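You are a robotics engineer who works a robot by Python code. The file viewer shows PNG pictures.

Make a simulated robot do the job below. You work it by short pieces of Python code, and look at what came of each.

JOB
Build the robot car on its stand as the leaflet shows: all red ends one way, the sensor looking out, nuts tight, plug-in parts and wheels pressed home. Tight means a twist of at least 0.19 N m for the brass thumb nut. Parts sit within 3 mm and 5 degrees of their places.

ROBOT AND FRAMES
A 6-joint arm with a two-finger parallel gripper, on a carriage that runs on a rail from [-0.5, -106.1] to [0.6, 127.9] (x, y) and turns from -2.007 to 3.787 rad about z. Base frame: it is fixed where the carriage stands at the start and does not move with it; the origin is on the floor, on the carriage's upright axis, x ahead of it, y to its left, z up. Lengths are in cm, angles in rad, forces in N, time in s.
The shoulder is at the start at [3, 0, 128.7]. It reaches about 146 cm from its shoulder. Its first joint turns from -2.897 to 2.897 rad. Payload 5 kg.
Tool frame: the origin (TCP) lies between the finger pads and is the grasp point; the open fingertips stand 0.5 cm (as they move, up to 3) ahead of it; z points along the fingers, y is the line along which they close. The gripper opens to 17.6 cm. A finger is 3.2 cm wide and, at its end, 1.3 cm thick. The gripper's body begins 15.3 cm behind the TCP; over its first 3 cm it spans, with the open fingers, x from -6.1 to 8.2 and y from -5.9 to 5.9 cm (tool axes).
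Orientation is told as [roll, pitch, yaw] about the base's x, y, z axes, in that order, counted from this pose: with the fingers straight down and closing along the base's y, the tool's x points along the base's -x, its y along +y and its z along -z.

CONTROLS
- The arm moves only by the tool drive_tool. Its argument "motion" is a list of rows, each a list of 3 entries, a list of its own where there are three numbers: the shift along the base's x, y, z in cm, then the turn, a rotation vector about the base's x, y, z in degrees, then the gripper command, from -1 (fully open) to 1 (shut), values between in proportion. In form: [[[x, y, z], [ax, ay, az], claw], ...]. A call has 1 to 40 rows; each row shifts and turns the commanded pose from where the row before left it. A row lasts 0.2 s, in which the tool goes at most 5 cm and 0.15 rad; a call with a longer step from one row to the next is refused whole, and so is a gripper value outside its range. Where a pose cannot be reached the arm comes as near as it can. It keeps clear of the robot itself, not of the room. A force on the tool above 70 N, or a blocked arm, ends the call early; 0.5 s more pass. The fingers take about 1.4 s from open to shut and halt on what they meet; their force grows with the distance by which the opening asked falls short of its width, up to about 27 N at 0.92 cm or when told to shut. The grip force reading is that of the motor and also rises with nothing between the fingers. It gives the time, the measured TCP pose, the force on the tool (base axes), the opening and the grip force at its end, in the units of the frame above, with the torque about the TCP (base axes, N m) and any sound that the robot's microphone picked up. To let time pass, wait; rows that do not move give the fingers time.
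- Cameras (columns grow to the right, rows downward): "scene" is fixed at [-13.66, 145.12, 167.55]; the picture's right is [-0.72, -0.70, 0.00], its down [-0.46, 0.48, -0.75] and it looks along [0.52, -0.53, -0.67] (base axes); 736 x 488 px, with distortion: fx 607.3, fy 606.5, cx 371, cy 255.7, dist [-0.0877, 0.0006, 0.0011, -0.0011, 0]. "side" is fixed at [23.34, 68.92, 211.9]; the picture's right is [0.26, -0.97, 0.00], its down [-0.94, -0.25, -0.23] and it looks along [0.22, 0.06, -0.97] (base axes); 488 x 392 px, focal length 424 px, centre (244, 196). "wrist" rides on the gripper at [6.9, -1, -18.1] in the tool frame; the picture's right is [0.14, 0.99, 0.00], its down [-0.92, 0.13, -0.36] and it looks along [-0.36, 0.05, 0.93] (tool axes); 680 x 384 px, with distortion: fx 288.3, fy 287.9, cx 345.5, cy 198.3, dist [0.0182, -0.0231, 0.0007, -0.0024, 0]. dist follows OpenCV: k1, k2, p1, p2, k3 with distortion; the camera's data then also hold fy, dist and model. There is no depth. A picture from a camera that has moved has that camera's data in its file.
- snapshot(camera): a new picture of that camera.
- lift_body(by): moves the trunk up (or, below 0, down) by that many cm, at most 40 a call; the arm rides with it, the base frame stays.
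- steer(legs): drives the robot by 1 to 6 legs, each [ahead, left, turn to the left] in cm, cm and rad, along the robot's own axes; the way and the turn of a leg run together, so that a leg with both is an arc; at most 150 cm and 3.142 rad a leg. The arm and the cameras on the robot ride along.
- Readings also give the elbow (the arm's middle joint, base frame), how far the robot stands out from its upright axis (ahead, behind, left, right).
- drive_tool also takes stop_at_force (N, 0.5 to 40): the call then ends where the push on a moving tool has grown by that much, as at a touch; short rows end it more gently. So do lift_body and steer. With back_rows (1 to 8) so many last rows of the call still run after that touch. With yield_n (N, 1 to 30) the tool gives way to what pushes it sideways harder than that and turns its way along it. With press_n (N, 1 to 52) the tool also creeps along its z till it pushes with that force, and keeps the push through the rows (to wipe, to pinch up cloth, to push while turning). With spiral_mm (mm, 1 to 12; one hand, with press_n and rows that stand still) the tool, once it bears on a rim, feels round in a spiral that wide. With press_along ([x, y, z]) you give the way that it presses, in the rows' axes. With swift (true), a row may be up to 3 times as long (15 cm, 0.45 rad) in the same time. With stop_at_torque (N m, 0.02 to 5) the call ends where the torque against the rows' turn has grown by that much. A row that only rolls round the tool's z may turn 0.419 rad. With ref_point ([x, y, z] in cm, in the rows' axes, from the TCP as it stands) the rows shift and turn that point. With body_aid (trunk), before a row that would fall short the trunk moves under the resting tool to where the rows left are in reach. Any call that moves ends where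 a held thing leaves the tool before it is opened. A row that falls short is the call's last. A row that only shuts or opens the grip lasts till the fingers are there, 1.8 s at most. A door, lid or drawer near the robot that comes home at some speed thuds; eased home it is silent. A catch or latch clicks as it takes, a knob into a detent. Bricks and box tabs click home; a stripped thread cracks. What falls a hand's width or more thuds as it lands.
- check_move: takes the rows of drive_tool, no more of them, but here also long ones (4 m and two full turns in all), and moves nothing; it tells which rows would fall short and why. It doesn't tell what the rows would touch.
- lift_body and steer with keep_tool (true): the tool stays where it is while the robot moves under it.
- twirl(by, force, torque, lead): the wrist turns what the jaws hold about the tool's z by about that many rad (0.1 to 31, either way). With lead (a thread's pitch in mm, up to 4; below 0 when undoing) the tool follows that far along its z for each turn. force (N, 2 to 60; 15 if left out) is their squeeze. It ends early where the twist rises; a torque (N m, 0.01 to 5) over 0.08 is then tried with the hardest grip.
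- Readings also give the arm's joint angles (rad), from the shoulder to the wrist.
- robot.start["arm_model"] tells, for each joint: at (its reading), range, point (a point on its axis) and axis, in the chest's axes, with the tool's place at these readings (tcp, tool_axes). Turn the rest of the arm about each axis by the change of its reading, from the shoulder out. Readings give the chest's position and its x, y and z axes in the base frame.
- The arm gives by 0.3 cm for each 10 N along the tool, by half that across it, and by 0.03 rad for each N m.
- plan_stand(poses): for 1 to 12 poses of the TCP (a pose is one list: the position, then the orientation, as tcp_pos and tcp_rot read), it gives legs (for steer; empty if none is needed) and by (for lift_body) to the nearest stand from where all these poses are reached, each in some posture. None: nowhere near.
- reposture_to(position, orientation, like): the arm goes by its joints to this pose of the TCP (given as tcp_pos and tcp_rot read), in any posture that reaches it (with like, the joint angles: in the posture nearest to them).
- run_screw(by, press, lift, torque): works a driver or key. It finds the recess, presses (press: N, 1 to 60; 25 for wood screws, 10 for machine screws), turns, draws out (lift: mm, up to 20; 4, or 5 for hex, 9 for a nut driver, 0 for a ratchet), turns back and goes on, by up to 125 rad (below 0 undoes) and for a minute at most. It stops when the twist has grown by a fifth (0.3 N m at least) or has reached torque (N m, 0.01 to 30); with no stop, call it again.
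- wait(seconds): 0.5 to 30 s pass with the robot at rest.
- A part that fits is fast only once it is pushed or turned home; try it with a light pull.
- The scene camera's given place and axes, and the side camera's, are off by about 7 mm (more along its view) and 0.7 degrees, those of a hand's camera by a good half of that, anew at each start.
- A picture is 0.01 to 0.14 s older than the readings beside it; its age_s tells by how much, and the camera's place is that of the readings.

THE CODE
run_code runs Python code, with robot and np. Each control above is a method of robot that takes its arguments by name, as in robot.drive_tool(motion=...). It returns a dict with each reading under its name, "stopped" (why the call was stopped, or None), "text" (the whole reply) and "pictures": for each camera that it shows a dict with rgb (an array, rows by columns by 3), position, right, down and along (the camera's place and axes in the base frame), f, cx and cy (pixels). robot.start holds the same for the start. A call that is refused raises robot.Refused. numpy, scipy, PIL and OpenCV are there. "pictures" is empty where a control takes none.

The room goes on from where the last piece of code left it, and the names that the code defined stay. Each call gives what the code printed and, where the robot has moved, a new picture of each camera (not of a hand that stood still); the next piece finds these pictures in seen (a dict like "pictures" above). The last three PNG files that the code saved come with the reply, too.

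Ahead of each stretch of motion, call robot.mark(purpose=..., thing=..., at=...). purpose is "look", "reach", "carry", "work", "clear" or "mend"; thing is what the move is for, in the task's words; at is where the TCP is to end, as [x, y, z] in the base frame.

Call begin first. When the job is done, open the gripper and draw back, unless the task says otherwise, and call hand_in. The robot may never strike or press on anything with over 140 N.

Request:
begin()

```text
The code runs in /workdir/runs/start0.
time: 0.0
tcp_pos: [-0.47, 87.28, 114.74]
tcp_rot: [-0.001, 0.001, 0.001]
contact_force: [-0.9, -0.1, -0.4]
wrist_torque: [-0.01, 0.0, 0.0]
width: 17.59
finger_force: 0.0
joint angles: [-1.609, 0.747, 0.0, 1.484, 0.0, 0.909, 1.609]
elbow: [1.03, 47.27, 173.3]
trunk travel left (down, up): [-25.4, 9.6]
robot x, y, heading: [-0.13, 0.19, 0.002]
stands out: [24.7, 24.7, 150.9, 129.2]
chest position: [0.08, 0.12, 128.77]
chest axes: [[1.0, 0.0, 0.0], [0.0, 1.0, 0.0], [0.0, 0.0, 1.0]]
at 0 s; pictures: scene, wrist, side
```

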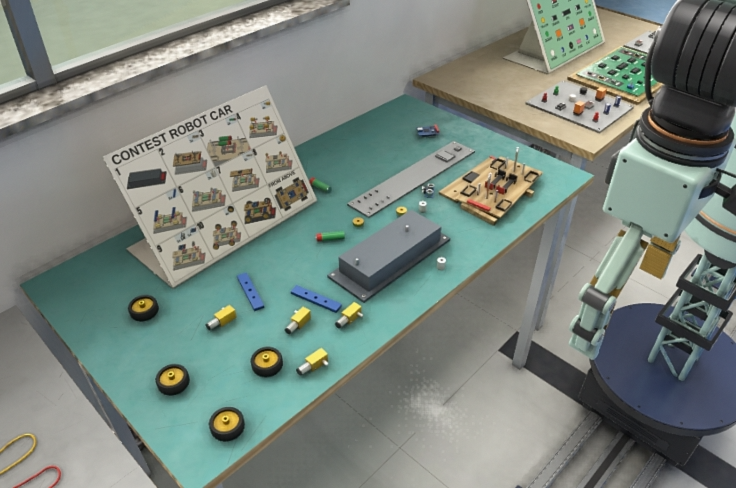

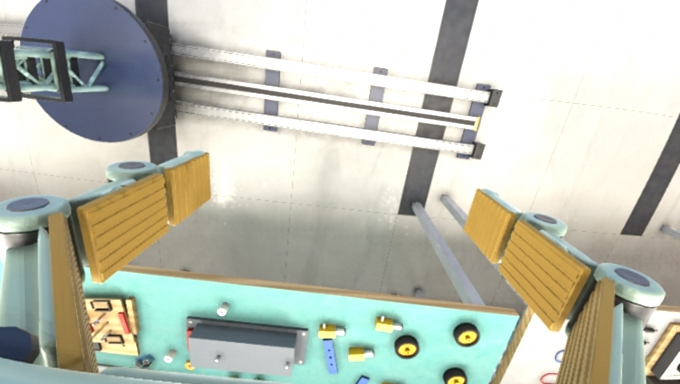

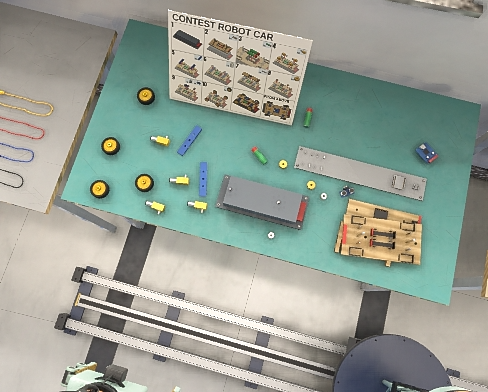

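```python
from PIL import Image
import cv2, os
print(robot.start.keys())
for k,v in robot.start['pictures'].items():
    print(k, {a:(b if a!='rgb' else b.shape) for a,b in v.items()})
print(robot.start['arm_model'])
print(robot.start['text'])
def crop(pic, box, s, name):
    im=Image.fromarray(pic['rgb'] if isinstance(pic,dict) else pic).crop(box)
    im=im.resize((int(im.width*s),int(im.height*s)),Image.LANCZOS); im.save(name); return im
P=robot.start['pictures']
crop(P['scene'],(90,75,330,300),5,'a.png')
crop(P['side'],(160,0,320,130),7,'b.png')
crop(P['scene'],(300,100,580,320),4.5,'c.png')
```

```text
dict_keys(['stopped', 'text', 'time', 'tcp_pos', 'tcp_rot', 'contact_force', 'wrist_torque', 'width', 'finger_force', 'joint angles', 'elbow', 'trunk travel left (down, up)', 'robot x, y, heading', 'stands out', 'chest position', 'chest axes', 'pictures', 'arm_model'])
scene {'position': array([-13.66, 145.12, 167.55]), 'right': array([-0.7158, -0.6983,  0.    ]), 'down': array([-0.4644,  0.476 , -0.7468]), 'along': array([ 0.5215, -0.5345, -0.665 ]), 'f': 607.3, 'cx': 371.0, 'cy': 255.7, 'fy': 606.5, 'dist': array([-0.0877,  0.0006,  0.0011, -0.0011,  0.    ]), 'model': 'radial', 'age_s': 0.027, 'rgb': (488, 736, 3)}
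wrist {'position': array([ -7.18,  86.33, 132.81]), 'right': array([-1.387e-01,  9.903e-01,  4.000e-04]), 'down': array([0.9232, 0.1292, 0.3619]), 'along': array([ 0.3584,  0.0506, -0.9322]), 'f': 288.3, 'cx': 345.5, 'cy': 198.3, 'fy': 287.9, 'dist': array([ 0.0182, -0.0231,  0.0007, -0.0024,  0.    ]), 'model': 'radial', 'age_s': 0.023, 'rgb': (384, 680, 3)}
side {'position': array([ 23.34,  68.92, 211.9 ]), 'right': array([ 0.258 , -0.9661,  0.    ]), 'down': array([-0.9413, -0.2514, -0.2253]), 'along': array([ 0.2176,  0.0581, -0.9743]), 'f': 424.4, 'cx': 244.0, 'cy': 196.0, 'age_s': 0.039, 'rgb': (392, 488, 3)}
{'at': [-1.60919, 0.74752, 0.0, 1.48423, 0.0, 0.90984, 1.60919], 'range': [[-2.86234, 2.86234], [-1.46608, 2.05949], [0.0, 0.0], [0.03491, 2.56563], [-2.86234, 2.86234], [-2.00713, 2.00713], [-3.00197, 3.00197]], 'point': [[3.0, 0.0, -17.8], [3.0, 0.0, 0.0], [2.49, 13.24, 14.29], [1.18, 47.43, 44.58], [0.62, 62.07, 38.89], [-0.35, 87.3, 19.25], [-0.35, 87.3, 12.25]], 'axis': [[0.0, 0.0, -1.0], [-0.9993, -0.0383, 0.0], [0.0, 0.0, 0.0], [-0.9993, -0.0383, 0.0], [-0.0303, 0.7888, -0.6139], [-0.9993, -0.0384, 0.0], [0.0, 0.0001, -1.0]], 'slides': [False, False, False, False, False, False, False], 'tcp': [-0.35, 87.3, -14.05], 'tool_axes': [[-1.0, 0.0, 0.0], [0.0, 1.0, 0.0001], [0.0, 0.0001, -1.0]]}
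time: 0.0
tcp_pos: [-0.47, 87.28, 114.74]
tcp_rot: [-0.001, 0.001, 0.001]
contact_force: [-0.9, -0.1, -0.4]
wrist_torque: [-0.01, 0.0, 0.0]
width: 17.59
finger_force: 0.0
joint angles: [-1.609, 0.747, 0.0, 1.484, 0.0, 0.909, 1.609]
elbow: [1.03, 47.27, 173.3]
trunk travel left (down, up): [-25.4, 9.6]
robot x, y, heading: [-0.13, 0.19, 0.002]
stands out: [24.7, 24.7, 150.9, 129.2]
chest position: [0.08, 0.12, 128.77]
chest axes: [[1.0, 0.0, 0.0], [0.0, 1.0, 0.0], [0.0, 0.0, 1.0]]
at 0 s; pictures: a.png, b.png, c.png
```

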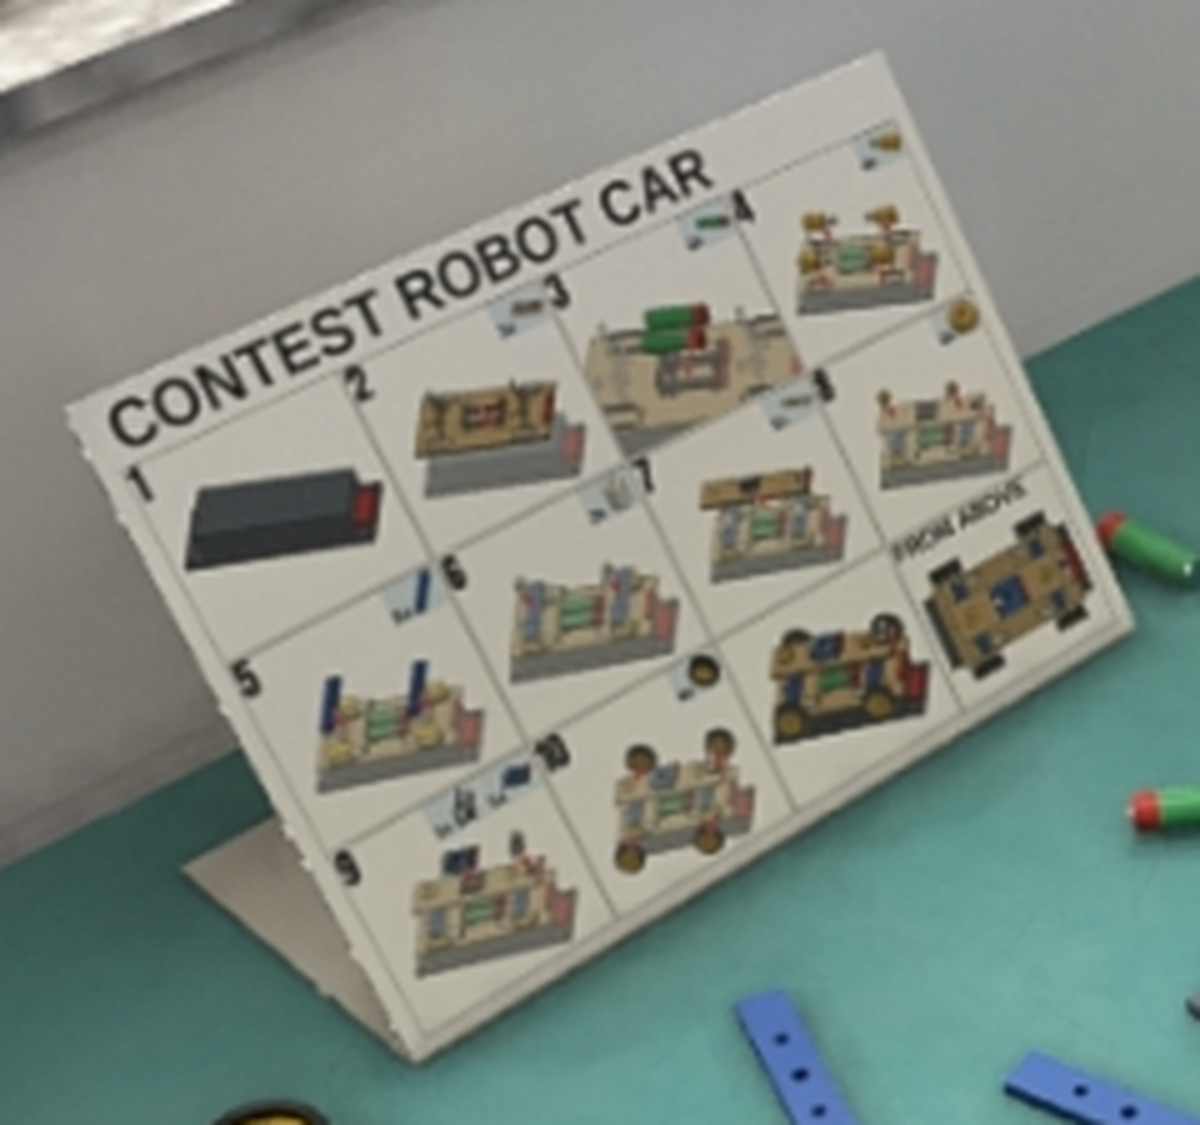

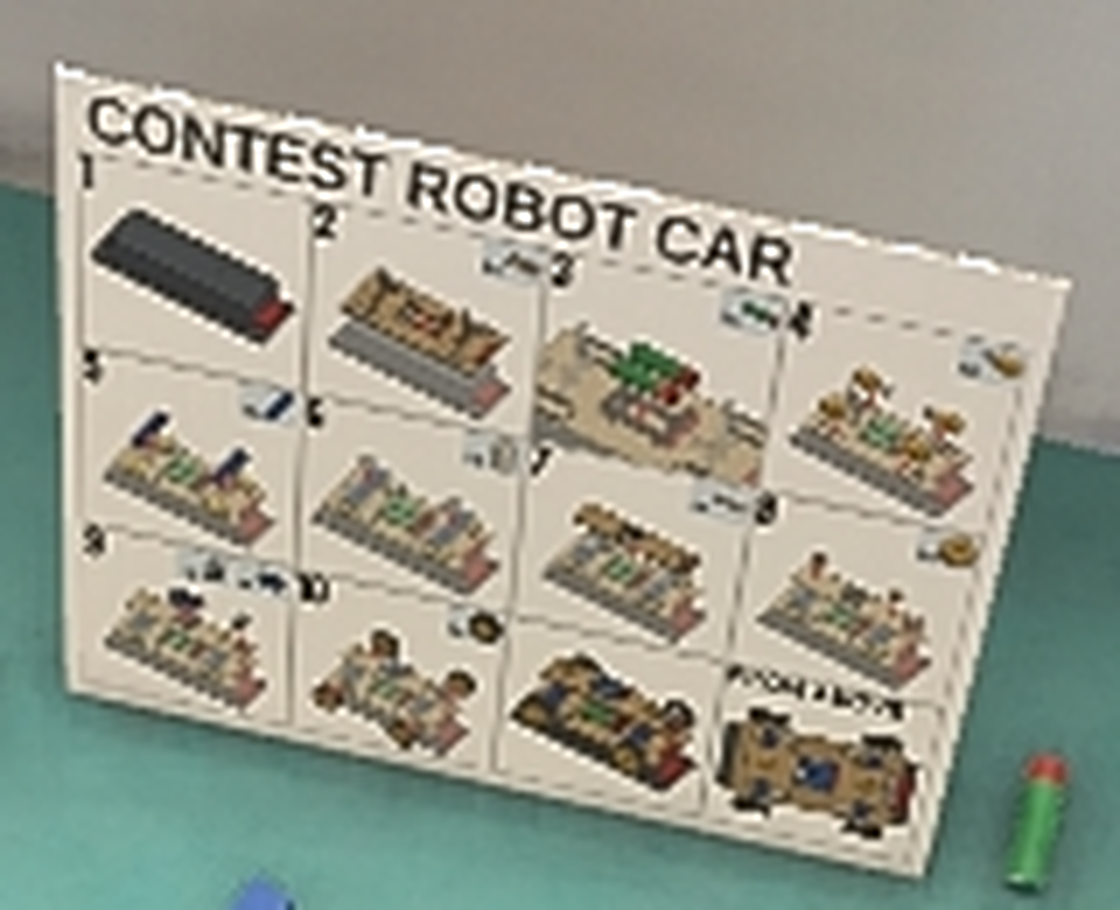

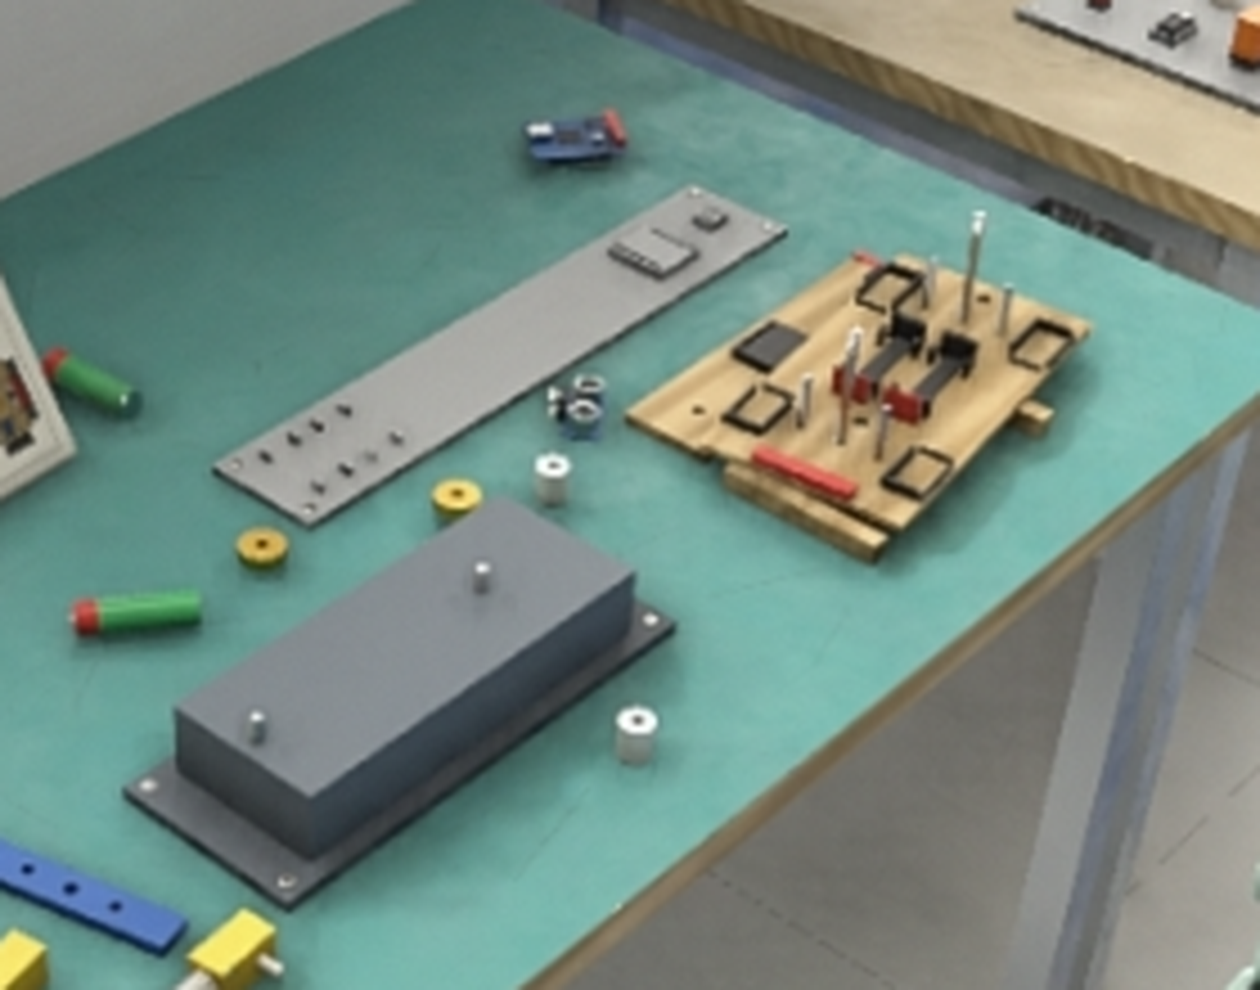

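```python
crop(P['side'],(270,120,470,290),6,'a.png')
crop(P['side'],(80,80,320,250),5,'b.png')
crop(P['scene'],(110,260,380,460),4.5,'c.png')
```

```text
at 0 s; pictures: a.png, b.png, c.png
```

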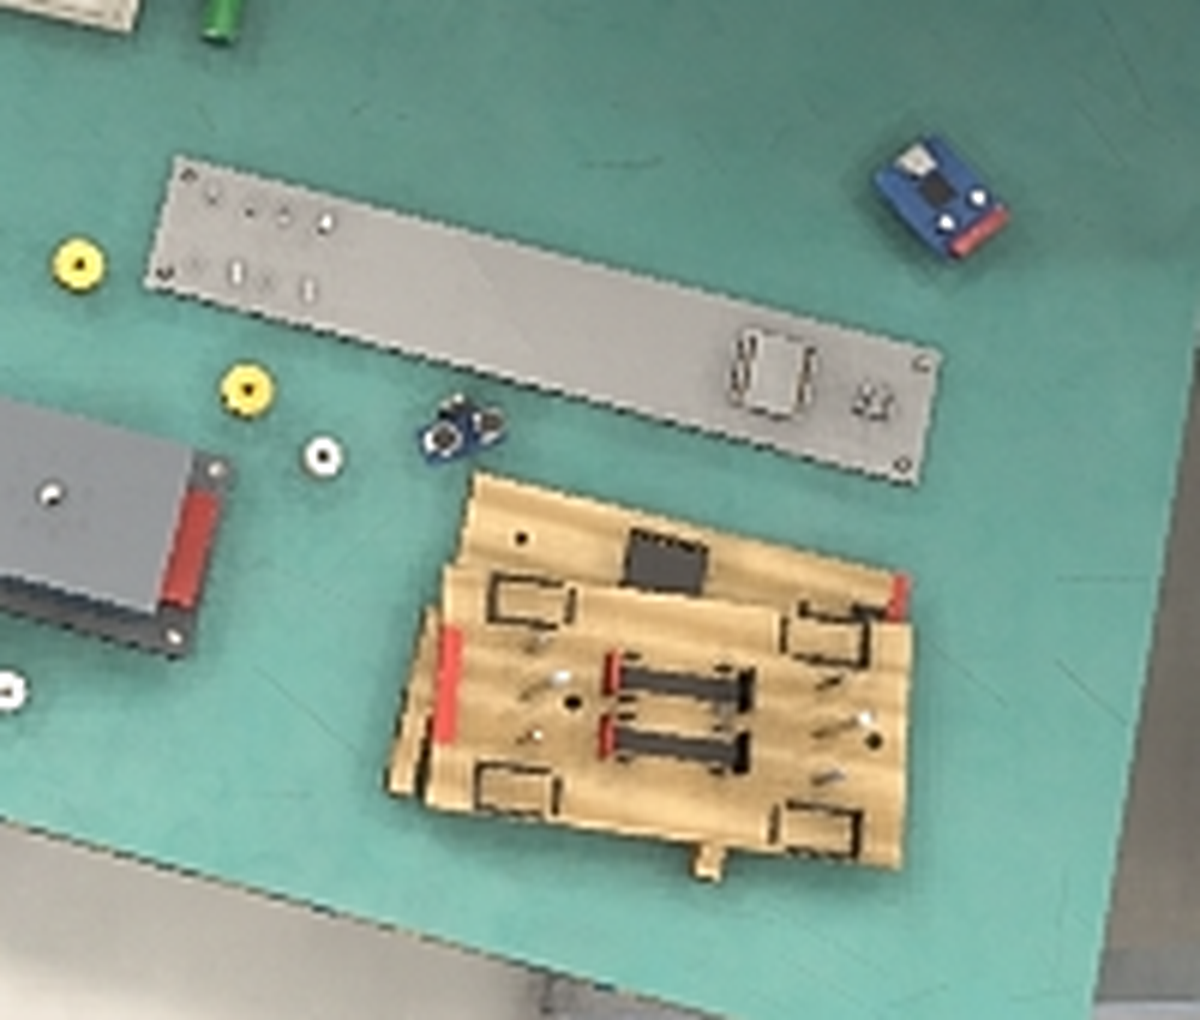

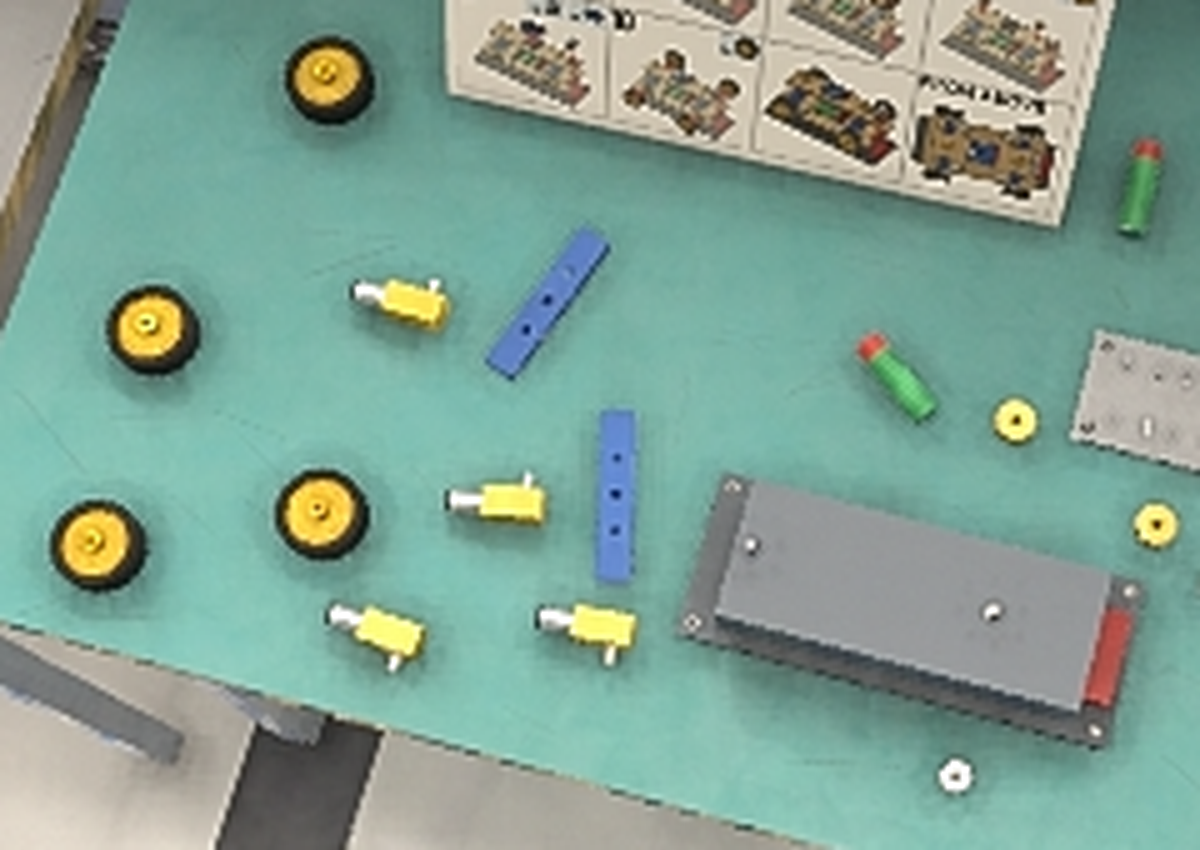

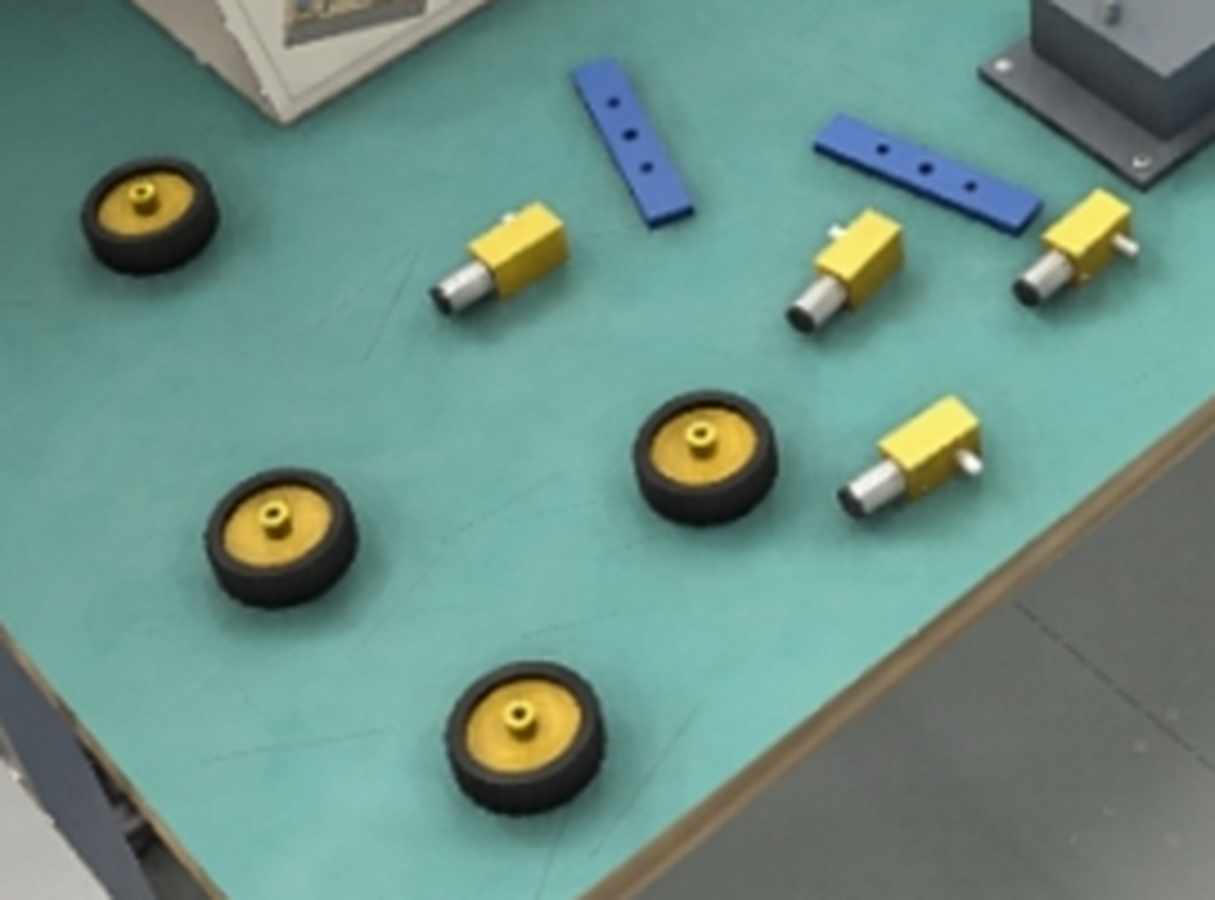

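```python
from scipy.spatial.transform import Rotation as Rot
from scipy.optimize import least_squares
np.set_printoptions(precision=3,suppress=True,linewidth=150)
def Kd(p):
    K=np.array([[p['f'],0,p['cx']],[0,p.get('fy',p['f']),p['cy']],[0,0,1.]])
    return K,np.array(p.get('dist',np.zeros(5)),float)
def Rc(p): return np.array([p['right'],p['down'],p['along']],float).T
def ray(p,uv):
    K,d=Kd(p)
    n=cv2.undistortPoints(np.array([[uv]],float),K,d)[0,0]
    v=Rc(p)@np.array([n[0],n[1],1]); return np.array(p['position'],float),v/np.linalg.norm(v)
def onz(p,uv,z):
    o,v=ray(p,uv); return o+v*(z-o[2])/v[2]
def proj(p,X):
    K,d=Kd(p); X=np.atleast_2d(np.array(X,float))
    Xc=(X-p['position'])@Rc(p)
    return cv2.projectPoints(Xc,np.zeros(3),np.zeros(3),K,d)[0][:,0,:]
def tri(obs):
    A=np.zeros((3,3));b=np.zeros(3);rs=[]
    for p,uv in obs:
        o,v=ray(p,uv);M=np.eye(3)-np.outer(v,v);A+=M;b+=M@o;rs.append((o,M))
    X=np.linalg.solve(A,b); return X,[round(float(np.linalg.norm(M@(X-o))),2) for o,M in rs]
def un(uv,box,s): return (box[0]+(uv[0]+.5)/s-.5, box[1]+(uv[1]+.5)/s-.5)
sa=lambda uv:un(uv,(270,120),6); sb=lambda uv:un(uv,(80,80),5)
ca=lambda uv:un(uv,(300,100),4.5); cb=lambda uv:un(uv,(110,260),4.5)
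pairs={'plate c1':(sa((188,175)),ca((236,463))),'plate c2':(sa((164,273)),ca((308,510))),'plate c3':(sa((921,362)),ca((695,191))),'plate c4':(sa((903,464)),ca((768,227))),
'nut1':(sa((79,264)),ca((262,544))),'nut2':(sa((248,389)),ca((457,493))),'sp1':(sa((322,456)),ca((553,465))),'sp2':(sb((955,776)),ca((637,720))),
'pin1':(sb((751,545)),ca((257,716))),'pin2':(sb((992,610)),ca((482,568))),'scr1':(sb((733,485)),ca((148,786))),'scr2':(sb((692,623)),ca((287,882))),'scr3':(sb((1096,731)),ca((651,620))),
'w1':(sb((324,70)),cb((141,191))),'w2':(sb((147,323)),cb((273,513))),'w3':(sb((91,540)),cb((519,713))),'w4':(sb((319,508)),cb((701,433))),
'bar1':(sb((547,300)),cb((630,134))),'bar2':(sb((615,493)),cb((926,168))),
'rod1':(sa((561,678)),ca((855,333))),'rod2':(sa((865,719)),ca((979,216))),'h1':(sa((572,702)),ca((860,421))),'h2':(sa((874,741)),ca((983,298))),'dh':(sa((521,538)),ca((698,410))),
'lf_tl':(un((57,63),(160,0),7),un((68,408),(90,75),5)),'lf_tr':(un((1070,283),(160,0),7),un((880,50),(90,75),5)),'lf_br':(un((922,877),(160,0),7),un((1135,627),(90,75),5)),'lf_bl':(un((68,690),(160,0),7),un((415,1062),(90,75),5))}
for k,(a,b) in pairs.items(): print(k,*tri([(P['side'],a),(P['scene'],b)]))
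import time
```

```text
plate c1 [73.404 62.73  78.439] [0.15, 0.15]
plate c2 [67.734 62.756 78.228] [0.03, 0.03]
plate c3 [73.712 21.723 77.754] [0.08, 0.08]
plate c4 [67.9   21.691 77.619] [0.13, 0.13]
nut1 [66.673 67.349 79.129] [0.11, 0.11]
nut2 [62.286 56.929 79.086] [0.01, 0.01]
sp1 [59.466 52.398 79.997] [0.01, 0.01]
sp2 [42.882 65.585 80.555] [0.05, 0.05]
pin1 [52.797 81.295 84.749] [0.09, 0.09]
pin2 [52.748 65.957 84.528] [0.03, 0.03]
scr1 [57.612 83.994 79.06 ] [0.17, 0.17]
scr2 [48.137 84.103 79.374] [0.08, 0.08]
scr3 [48.257 57.635 78.845] [0.09, 0.09]
w1 [ 77.655 117.763  81.118] [0.35, 0.35]
w2 [ 57.605 123.264  81.495] [0.28, 0.28]
w3 [ 42.922 121.865  81.804] [0.23, 0.23]
w4 [ 48.74  108.751  81.387] [0.19, 0.19]
bar1 [66.568 99.198 79.182] [0.27, 0.27]
bar2 [55.033 91.183 79.301] [0.21, 0.21]
rod1 [49.808 39.473 86.812] [0.2, 0.2]
rod2 [51.798 24.593 86.654] [0.3, 0.3]
h1 [50.206 36.957 79.611] [0.17, 0.17]
h2 [52.391 21.35  79.386] [0.27, 0.27]
dh [58.343 40.969 78.322] [0.09, 0.09]
lf_tl [ 94.595 110.345 104.73 ] [0.69, 0.69]
lf_tr [ 96.307  68.116 104.   ] [0.29, 0.29]
lf_br [80.929 67.748 78.013] [0.21, 0.21]
lf_bl [ 79.227 109.975  78.767] [0.34, 0.34]
at 0 s; pictures: none, as the robot has not moved
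```

```python
R0=np.diag([-1.,1,-1])
def Rof(rpy): return Rot.from_euler('xyz',rpy).as_matrix()@R0
def rpyof(R): return Rot.from_matrix(R@R0).as_euler('xyz')
def RV(v): return Rot.from_rotvec(np.radians(v)).as_matrix()
def Rd(yaw=0,tilt=0,roll=0):
    # tool pose: tilt>0 points the fingers to the tool's -x side (base +x at yaw 0); degrees
    return RV([0,0,yaw])@RV([0,-tilt,0])@RV([roll,0,0])@R0
print({k:robot.start[k] for k in robot.start if k not in('pictures','text','arm_model')})
W0=P['wrist']
Rt=Rof([0,0,0]); camR=Rt.T@Rc(W0); camT=np.array([6.9,-1,-18.1]); print(camR)
def fakecam(p,R):
    c=dict(W0); M=R@camR; c.update(position=np.array(p)+R@camT,right=M[:,0],down=M[:,1],along=M[:,2]); return c
LF=np.array([[94.6,110.3,104.6],[96.3,68.1,104.2],[80.9,67.7,78.2],[79.2,110,78.6]])
n=np.cross(LF[1]-LF[0],LF[3]-LF[0]); n/=np.linalg.norm(n); n*=-np.sign(n[0]); print(n)
mask=np.zeros((384,680),np.uint8)
cv2.fillPoly(mask,[np.array([(0,195),(75,205),(105,165),(208,150),(212,200),(168,232),(90,285),(100,365),(300,384),(0,384)]),np.array([(478,188),(560,215),(665,285),(645,384),(552,384),(555,332),(465,232)])],255)
def simview(p,R):
    c=fakecam(p,R); H=cv2.getPerspectiveTransform(proj(P['scene'],LF).astype('f4'),proj(c,LF).astype('f4'))
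    im=cv2.warpPerspective(P['scene']['rgb'],H,(680,384),flags=cv2.INTER_CUBIC); im[mask>0]//=4
    tips=[p+R@np.array([a,b,0.5]) for a in(-1.6,1.6) for b in(-10,10)]
    print('clear',[round(float((t-LF[0])@n),1) for t in tips]); return im
C=LF.mean(0); up=(LF[0]-LF[3])/np.linalg.norm(LF[0]-LF[3])
ims=[]
for tilt,du,dn in[(38,0,6),(38,3,6),(50,2,6),(30,2,7)]:
    p=C+up*du+n*dn; R=Rd(-5,tilt); print(p); ims.append(simview(p,R))
Image.fromarray(np.vstack([np.hstack(ims[:2]),np.hstack(ims[2:])])).save('a.png')
```

```text
{'stopped': None, 'time': 0.0, 'tcp_pos': [-0.47, 87.28, 114.74], 'tcp_rot': [-0.001, 0.001, 0.001], 'contact_force': [-0.9, -0.1, -0.4], 'wrist_torque': [-0.01, 0.0, 0.0], 'width': 17.59, 'finger_force': 0.0, 'joint angles': [-1.609, 0.747, 0.0, 1.484, 0.0, 0.909, 1.609], 'elbow': [1.03, 47.27, 173.3], 'trunk travel left (down, up)': [-25.4, 9.6], 'robot x, y, heading': [-0.13, 0.19, 0.002], 'stands out': [24.7, 24.7, 150.9, 129.2], 'chest position': [0.08, 0.12, 128.77], 'chest axes': [[1.0, 0.0, 0.0], [0.0, 1.0, 0.0], [0.0, 0.0, 1.0]]}
[[ 0.139 -0.923 -0.358]
 [ 0.99   0.129  0.051]
 [-0.    -0.362  0.932]]
[-0.86  -0.039  0.51 ]
[82.593 88.788 94.457]
clear [6.1, 3.8, 7.3, 5.0]
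[84.122 88.818 97.038]
clear [6.1, 3.8, 7.3, 5.0]
[83.612 88.808 96.178]
clear [6.4, 4.1, 6.9, 4.6]
[82.752 88.769 96.688]
clear [6.9, 4.7, 8.5, 6.2]
at 0 s; pictures: a.png
```

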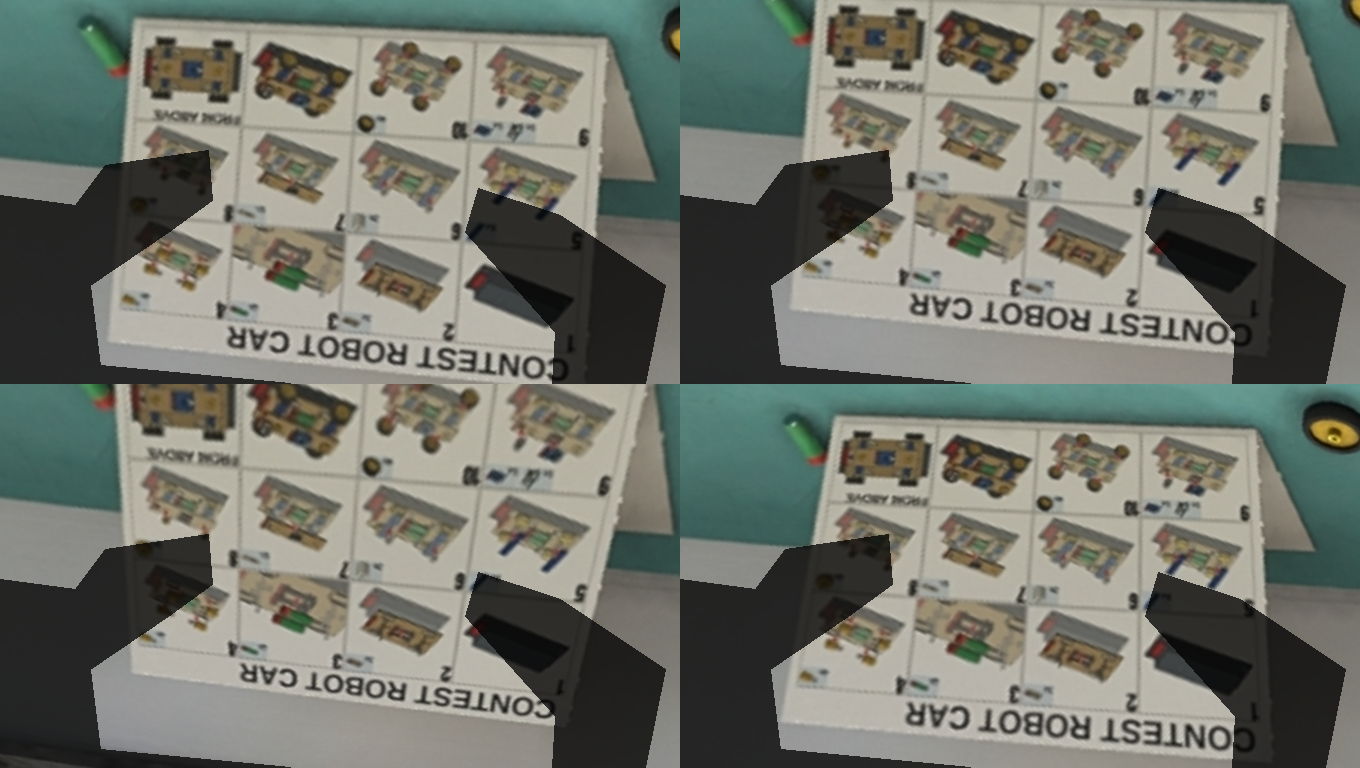

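```python
import pickle
LOG=[]; PICS={}
cmd={'p':np.array([-0.3,87.33,114.72]),'R':Rof([0,0,0]),'g':-1.0}
def gw(w): return float(np.clip(1-2*w/17.6,-1,1))
def tool_from_cam(c):
    R=Rc(c)@camR.T; U,_,V=np.linalg.svd(R); R=U@V
    return np.array(c['position'])-R@camT,R
def show(r):
    global last; last=r; LOG.append({k:v for k,v in r.items() if k!='pictures'})
    print('t',r['time'],'p',r['tcp_pos'],'rpy',np.round(np.degrees(r['tcp_rot']),1),'F',r['contact_force'],'T',r['wrist_torque'],'w',r['width'],'ff',r['finger_force'],'stop',r['stopped'])
    known=('time','tcp_pos','tcp_rot','contact_force','wrist_torque','width','finger_force','joint angles','elbow','trunk travel','robot x','stands out','chest ')
    ex=[l for l in r['text'].split('\n') if not l.startswith(known)]
    if ex: print('   |',' | '.join(ex))
    return r
def path_rows(wps,v=4.0,w=0.13,ease=True,blend=2.0,start=None):
    # wps: list of (p,R,g); smooth path through them, corners rounded
    s=start or cmd
    ps=[s['p']];Rs=[s['R']];gs=[s['g']]
    for p,R,g in wps:
        ps.append(np.array(p,float) if p is not None else ps[-1]);Rs.append(R if R is not None else Rs[-1]);gs.append(g if g is not None else gs[-1])
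    rv=[Rot.from_matrix(Rs[i+1]@Rs[i].T).as_rotvec() for i in range(len(wps))]
    d=[max(np.linalg.norm(ps[i+1]-ps[i])/v,np.linalg.norm(rv[i])/w,1e-3) for i in range(len(wps))]
    T=np.r_[0,np.cumsum(d)]; tot=T[-1]
    n=int(np.ceil(tot+(1.5 if ease and tot>1 else 0)-1e-6)); n=max(n,1)
    sp=np.ones(n)
    if ease and n>=4: sp[0]=sp[-1]=.45; sp[1]=sp[-2]=.8
    elif ease and n==3: sp[0]=sp[-1]=.6
    ts=np.r_[0,np.cumsum(sp)]/sp.sum()*tot
    def at(t):
        i=min(np.searchsorted(T,t,side='right')-1,len(d)-1);f=(t-T[i])/d[i]
        return ps[i]+f*(ps[i+1]-ps[i]),Rot.from_rotvec(f*rv[i]).as_matrix()@Rs[i],gs[i]+f*(gs[i+1]-gs[i])
    rows=[];pp,RR,_=at(0)
    for t in ts[1:]:
        p,R,g=at(t)
        rows.append([(p-pp).tolist(),np.degrees(Rot.from_matrix(R@RR.T).as_rotvec()).tolist(),float(np.clip(g,-1,1))]);pp,RR=p,R
    return rows,{'p':ps[-1],'R':Rs[-1],'g':gs[-1]}
def go(*wps,v=4.0,w=0.13,hold=0,ease=True,**kw):
    rows,end=path_rows(wps,v,w,ease)
    rows+=[[[0,0,0],[0,0,0],end['g']]]*hold
    assert len(rows)<=40,len(rows)
    r=show(robot.drive_tool(motion=rows,**kw)); cmd.update(end)
    print('   err',np.round(np.array(r['tcp_pos'])-cmd['p'],2),np.round(np.degrees(Rot.from_matrix(Rof(r['tcp_rot'])@cmd['R'].T).as_rotvec()),2),'q',r['joint angles'])
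    return r
def chk(*wps,v=4.0,w=0.13):
    rows,end=path_rows(wps,v,w); print(len(rows),robot.check_move(motion=rows[:40])['text'])
def snap(name,cam='wrist',n=3):
    rs=[robot.snapshot(camera=cam) for i in range(n)]
    c=dict(rs[-1]['pictures'][cam]); c['rgb']=np.mean([r['pictures'][cam]['rgb'] for r in rs],0).round().astype('uint8')
    c['read']={k:v for k,v in rs[-1].items() if k not in('pictures',)}; c['cmd']=dict(cmd); PICS[name]=c
    if cam=='wrist':
        p,R=tool_from_cam(c); print('   cam->tcp',p,'rpy',np.degrees(rpyof(R)))
    return c
robot.mark(purpose='look',thing='leaflet',at=[82.8,83.5,94.5])
r=show(robot.steer(legs=[[0,35,0]],keep_tool=True)); print(r['text'])
print(list(r['pictures'].keys()))
```

```text
t 0.8 p [-0.48, 87.31, 114.75] rpy [-0.1  0.1  0.1] F [0.8, -0.2, -0.2] T [0.02, 0.0, -0.01] w 17.54 ff 0.1 stop None
   | cut short: leg 1
time: 0.8
tcp_pos: [-0.48, 87.31, 114.75]
tcp_rot: [-0.001, 0.001, 0.001]
contact_force: [0.8, -0.2, -0.2]
wrist_torque: [0.02, 0.0, -0.01]
width: 17.54
finger_force: 0.1
joint angles: [-1.609, 0.747, 0.0, 1.487, 0.0, 0.908, 1.609]
elbow: [1.26, 47.6, 173.39]
trunk travel left (down, up): [-25.4, 9.6]
robot x, y, heading: [-0.3, 0.01, -0.001]
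stands out: [24.7, 24.7, 150.8, 129.3]
chest position: [0.09, 0.03, 128.72]
chest axes: [[1.0, 0.0, 0.0], [0.0, 1.0, 0.0001], [0.0, -0.0001, 1.0]]
cut short: leg 1
[]
at 1 s; pictures: scene, wrist, side
```

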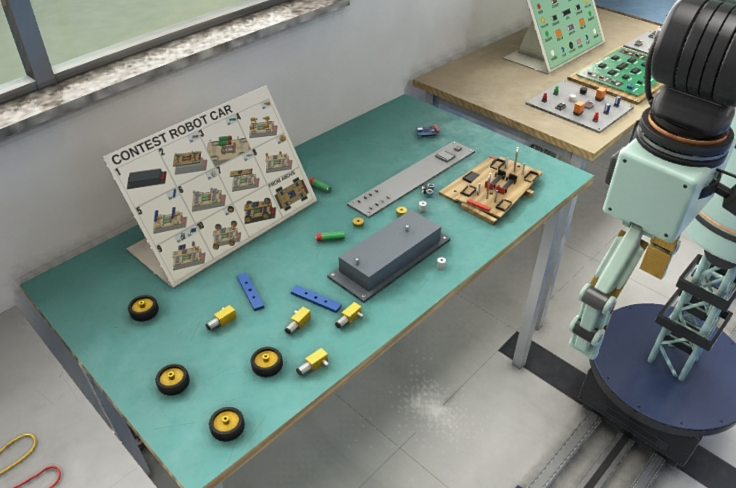

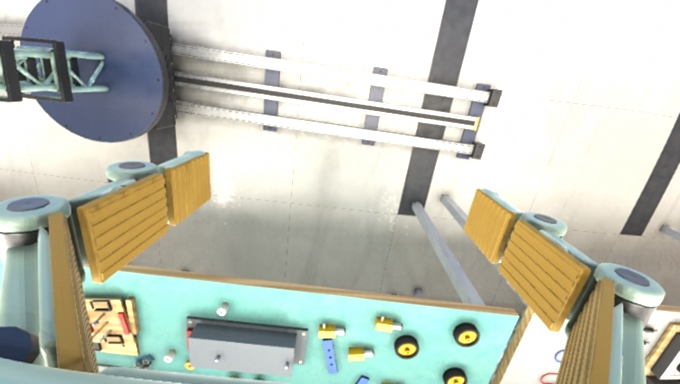

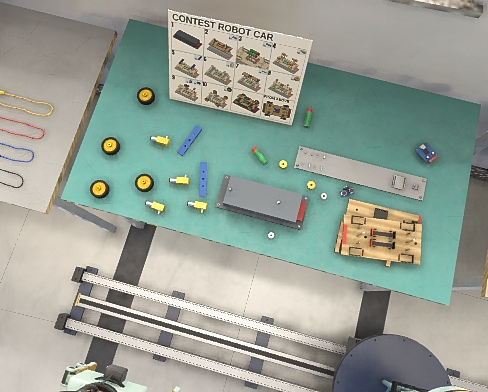

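```python
for poses in ([[[63,107,79],[0,0,0]]],[[[63,107,79],[0,0,0]],[[78,118,80],[0,0,0]],[[83,22,79],[0,0,0]]]):
    try:
        r=robot.plan_stand(poses=[a+b for a,b in poses]); print(r['text'])
    except Exception as e: print('ERR',e)
chk(([52,85,104],Rd(0,5),-1),([82.8,83.5,94.5],Rd(2,40),-1))
```

```text
legs: [[0.2, 44.57, 0.0]]
by: 0.0
legs: [[0.26, 59.57, 0.0]]
by: 0.0
23 every row is in reach
at 1 s; pictures: scene, wrist, side
```

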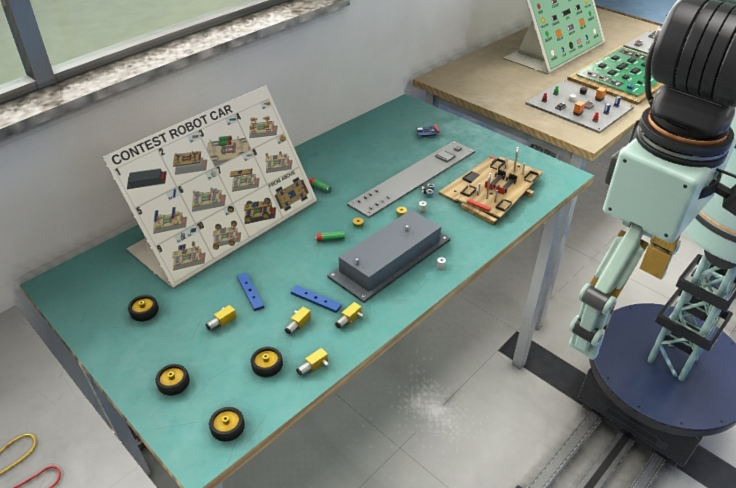

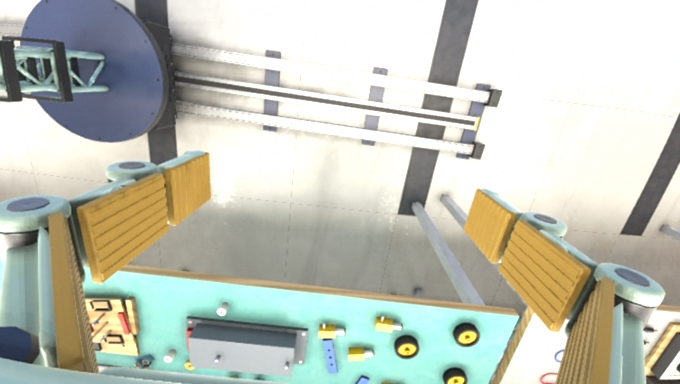

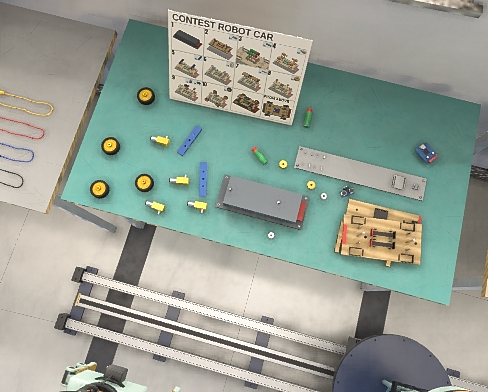

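```python
robot.mark(purpose='look',thing='leaflet',at=[82.8,83.5,94.5])
go(([55,85,101],Rd(0,0),-1))
c=snap('way0'); Image.fromarray(c['rgb']).resize((1360,768),Image.LANCZOS).save('a.png')
r=show(robot.steer(legs=[[0.2,44.5,0]],keep_tool=True)); print(r['text'])
c=snap('way1')
```

```text
t 4.3 p [55.26, 85.0, 101.11] rpy [-0.1  0.5 -0.1] F [1.6, 0.1, 0.1] T [0.01, 0.11, 0.03] w 17.56 ff 0.0 stop None
   | joints allow a turn about the tool's z of: [1.92, -4.014]
   err [0.26 0.   0.11] [-0.11  0.52 -0.11] q [-1.018, 1.049, 0.0, 1.124, 0.007, 0.976, 1.012]
   cam->tcp [ 55.334  85.019 101.065] rpy [-0.137  0.524  0.022]
t 13.4 p [55.49, 83.72, 101.07] rpy [ 0.1  0.  -0.3] F [0.3, -0.3, -0.6] T [0.04, -0.02, -0.01] w 17.56 ff 0.0 stop None
time: 13.4
tcp_pos: [55.49, 83.72, 101.07]
tcp_rot: [0.002, 0.0, -0.006]
contact_force: [0.3, -0.3, -0.6]
wrist_torque: [0.04, -0.02, -0.01]
width: 17.56
finger_force: 0.0
joint angles: [-0.661, 0.679, 0.0, 2.086, 0.0, 0.375, 0.66]
elbow: [38.47, 70.5, 176.33]
trunk travel left (down, up): [-25.5, 9.5]
robot x, y, heading: [0.24, 43.4, -0.003]
stands out: [62.0, 24.7, 107.1, 172.9]
chest position: [0.24, 43.84, 128.72]
chest axes: [[1.0, -0.0075, 0.0], [0.0075, 1.0, 0.0002], [0.0, -0.0002, 1.0]]
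   cam->tcp [ 55.458  83.627 101.095] rpy [-0.045  0.031 -0.488]
at 13 s; pictures: scene, wrist, side, a.png
```

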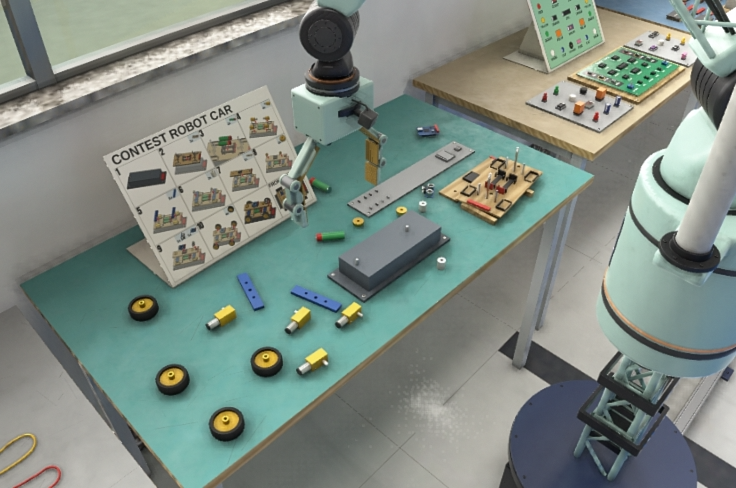

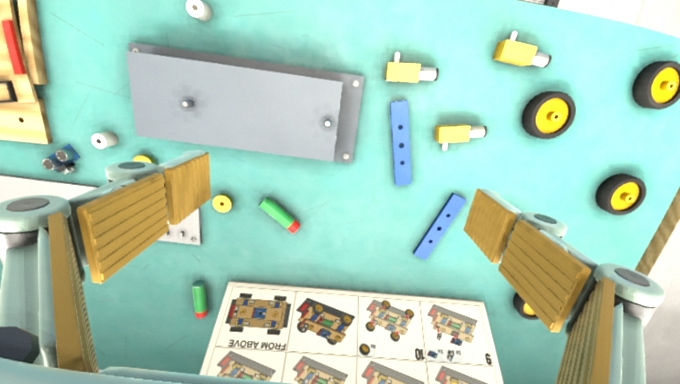

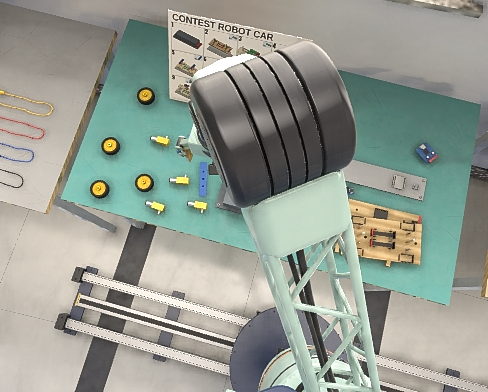

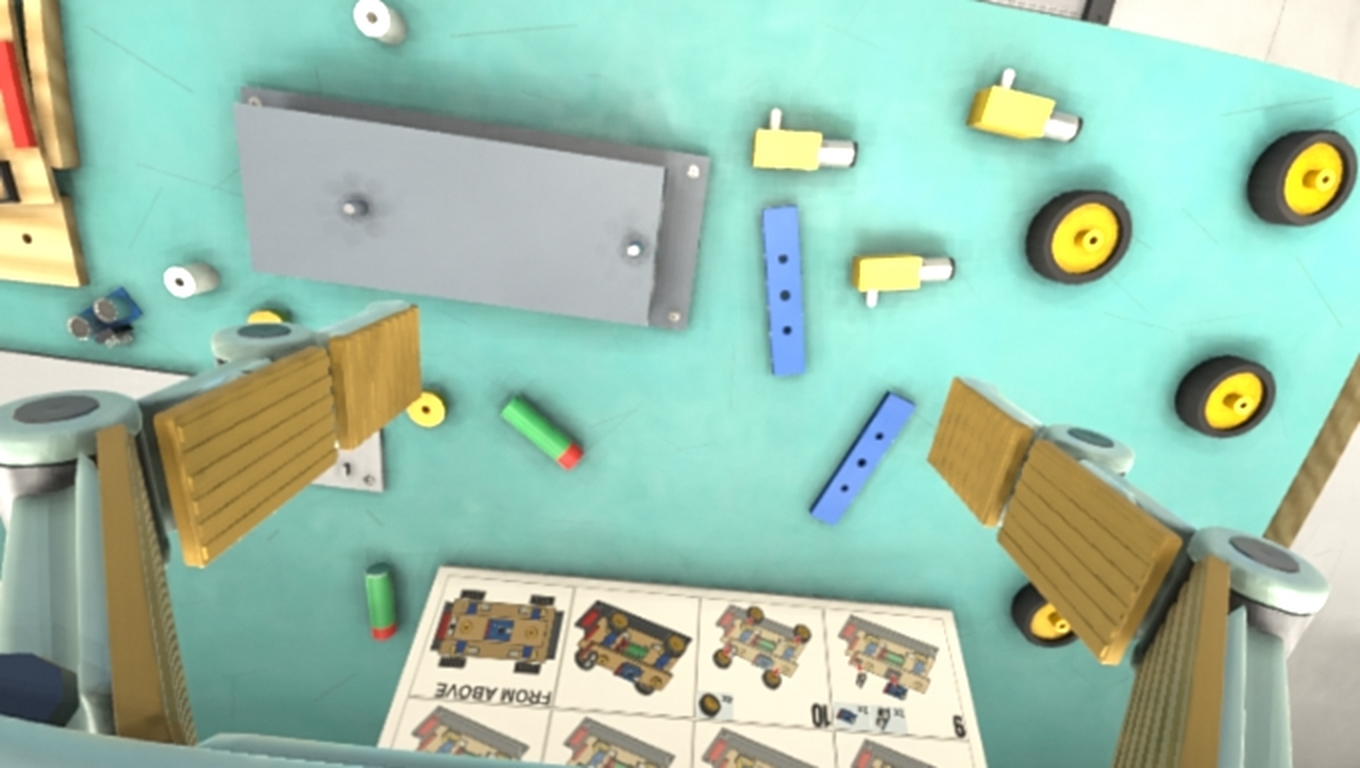

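```python
def sync(c=None):
    if c is None:
        c=robot.snapshot(camera='wrist')['pictures']['wrist']
    p,R=tool_from_cam(c); cmd['p']=p; cmd['R']=R
sync(PICS['way1'])
go(([82.5,83.5,94.8],Rd(2,40),-1))
c=snap('leaf',n=6)
def rect(c,quad,W,H):
    Hm=cv2.getPerspectiveTransform(proj(c,quad).astype('f4'),np.array([[0,0],[W,0],[W,H],[0,H]],'f4'))
    return cv2.warpPerspective(c['rgb'],Hm,(W,H),flags=cv2.INTER_LANCZOS4)
LI=rect(c,LF,2520,1800)
Image.fromarray(LI).resize((1400,1000),Image.LANCZOS).save('a.png')
Image.fromarray(LI[1200:1800,0:1300]).save('b.png');Image.fromarray(LI[1200:1800,1220:2520]).save('c.png')
```

```text
t 16.4 p [82.43, 83.39, 94.93] rpy [  0.3 -39.6   1.9] F [-0.1, -0.3, -0.1] T [0.06, -0.02, 0.08] w 17.56 ff 0.1 stop None
   | joints allow a turn about the tool's z of: [0.0, -5.76]
   err [-0.07 -0.11  0.13] [0.25 0.36 0.17] q [-0.597, 0.909, 0.0, 1.988, -2.365, 0.496, 2.876]
   cam->tcp [82.325 83.482 94.945] rpy [  0.201 -39.534   1.938]
at 16 s; pictures: scene, wrist, side, a.png, b.png, c.png
```

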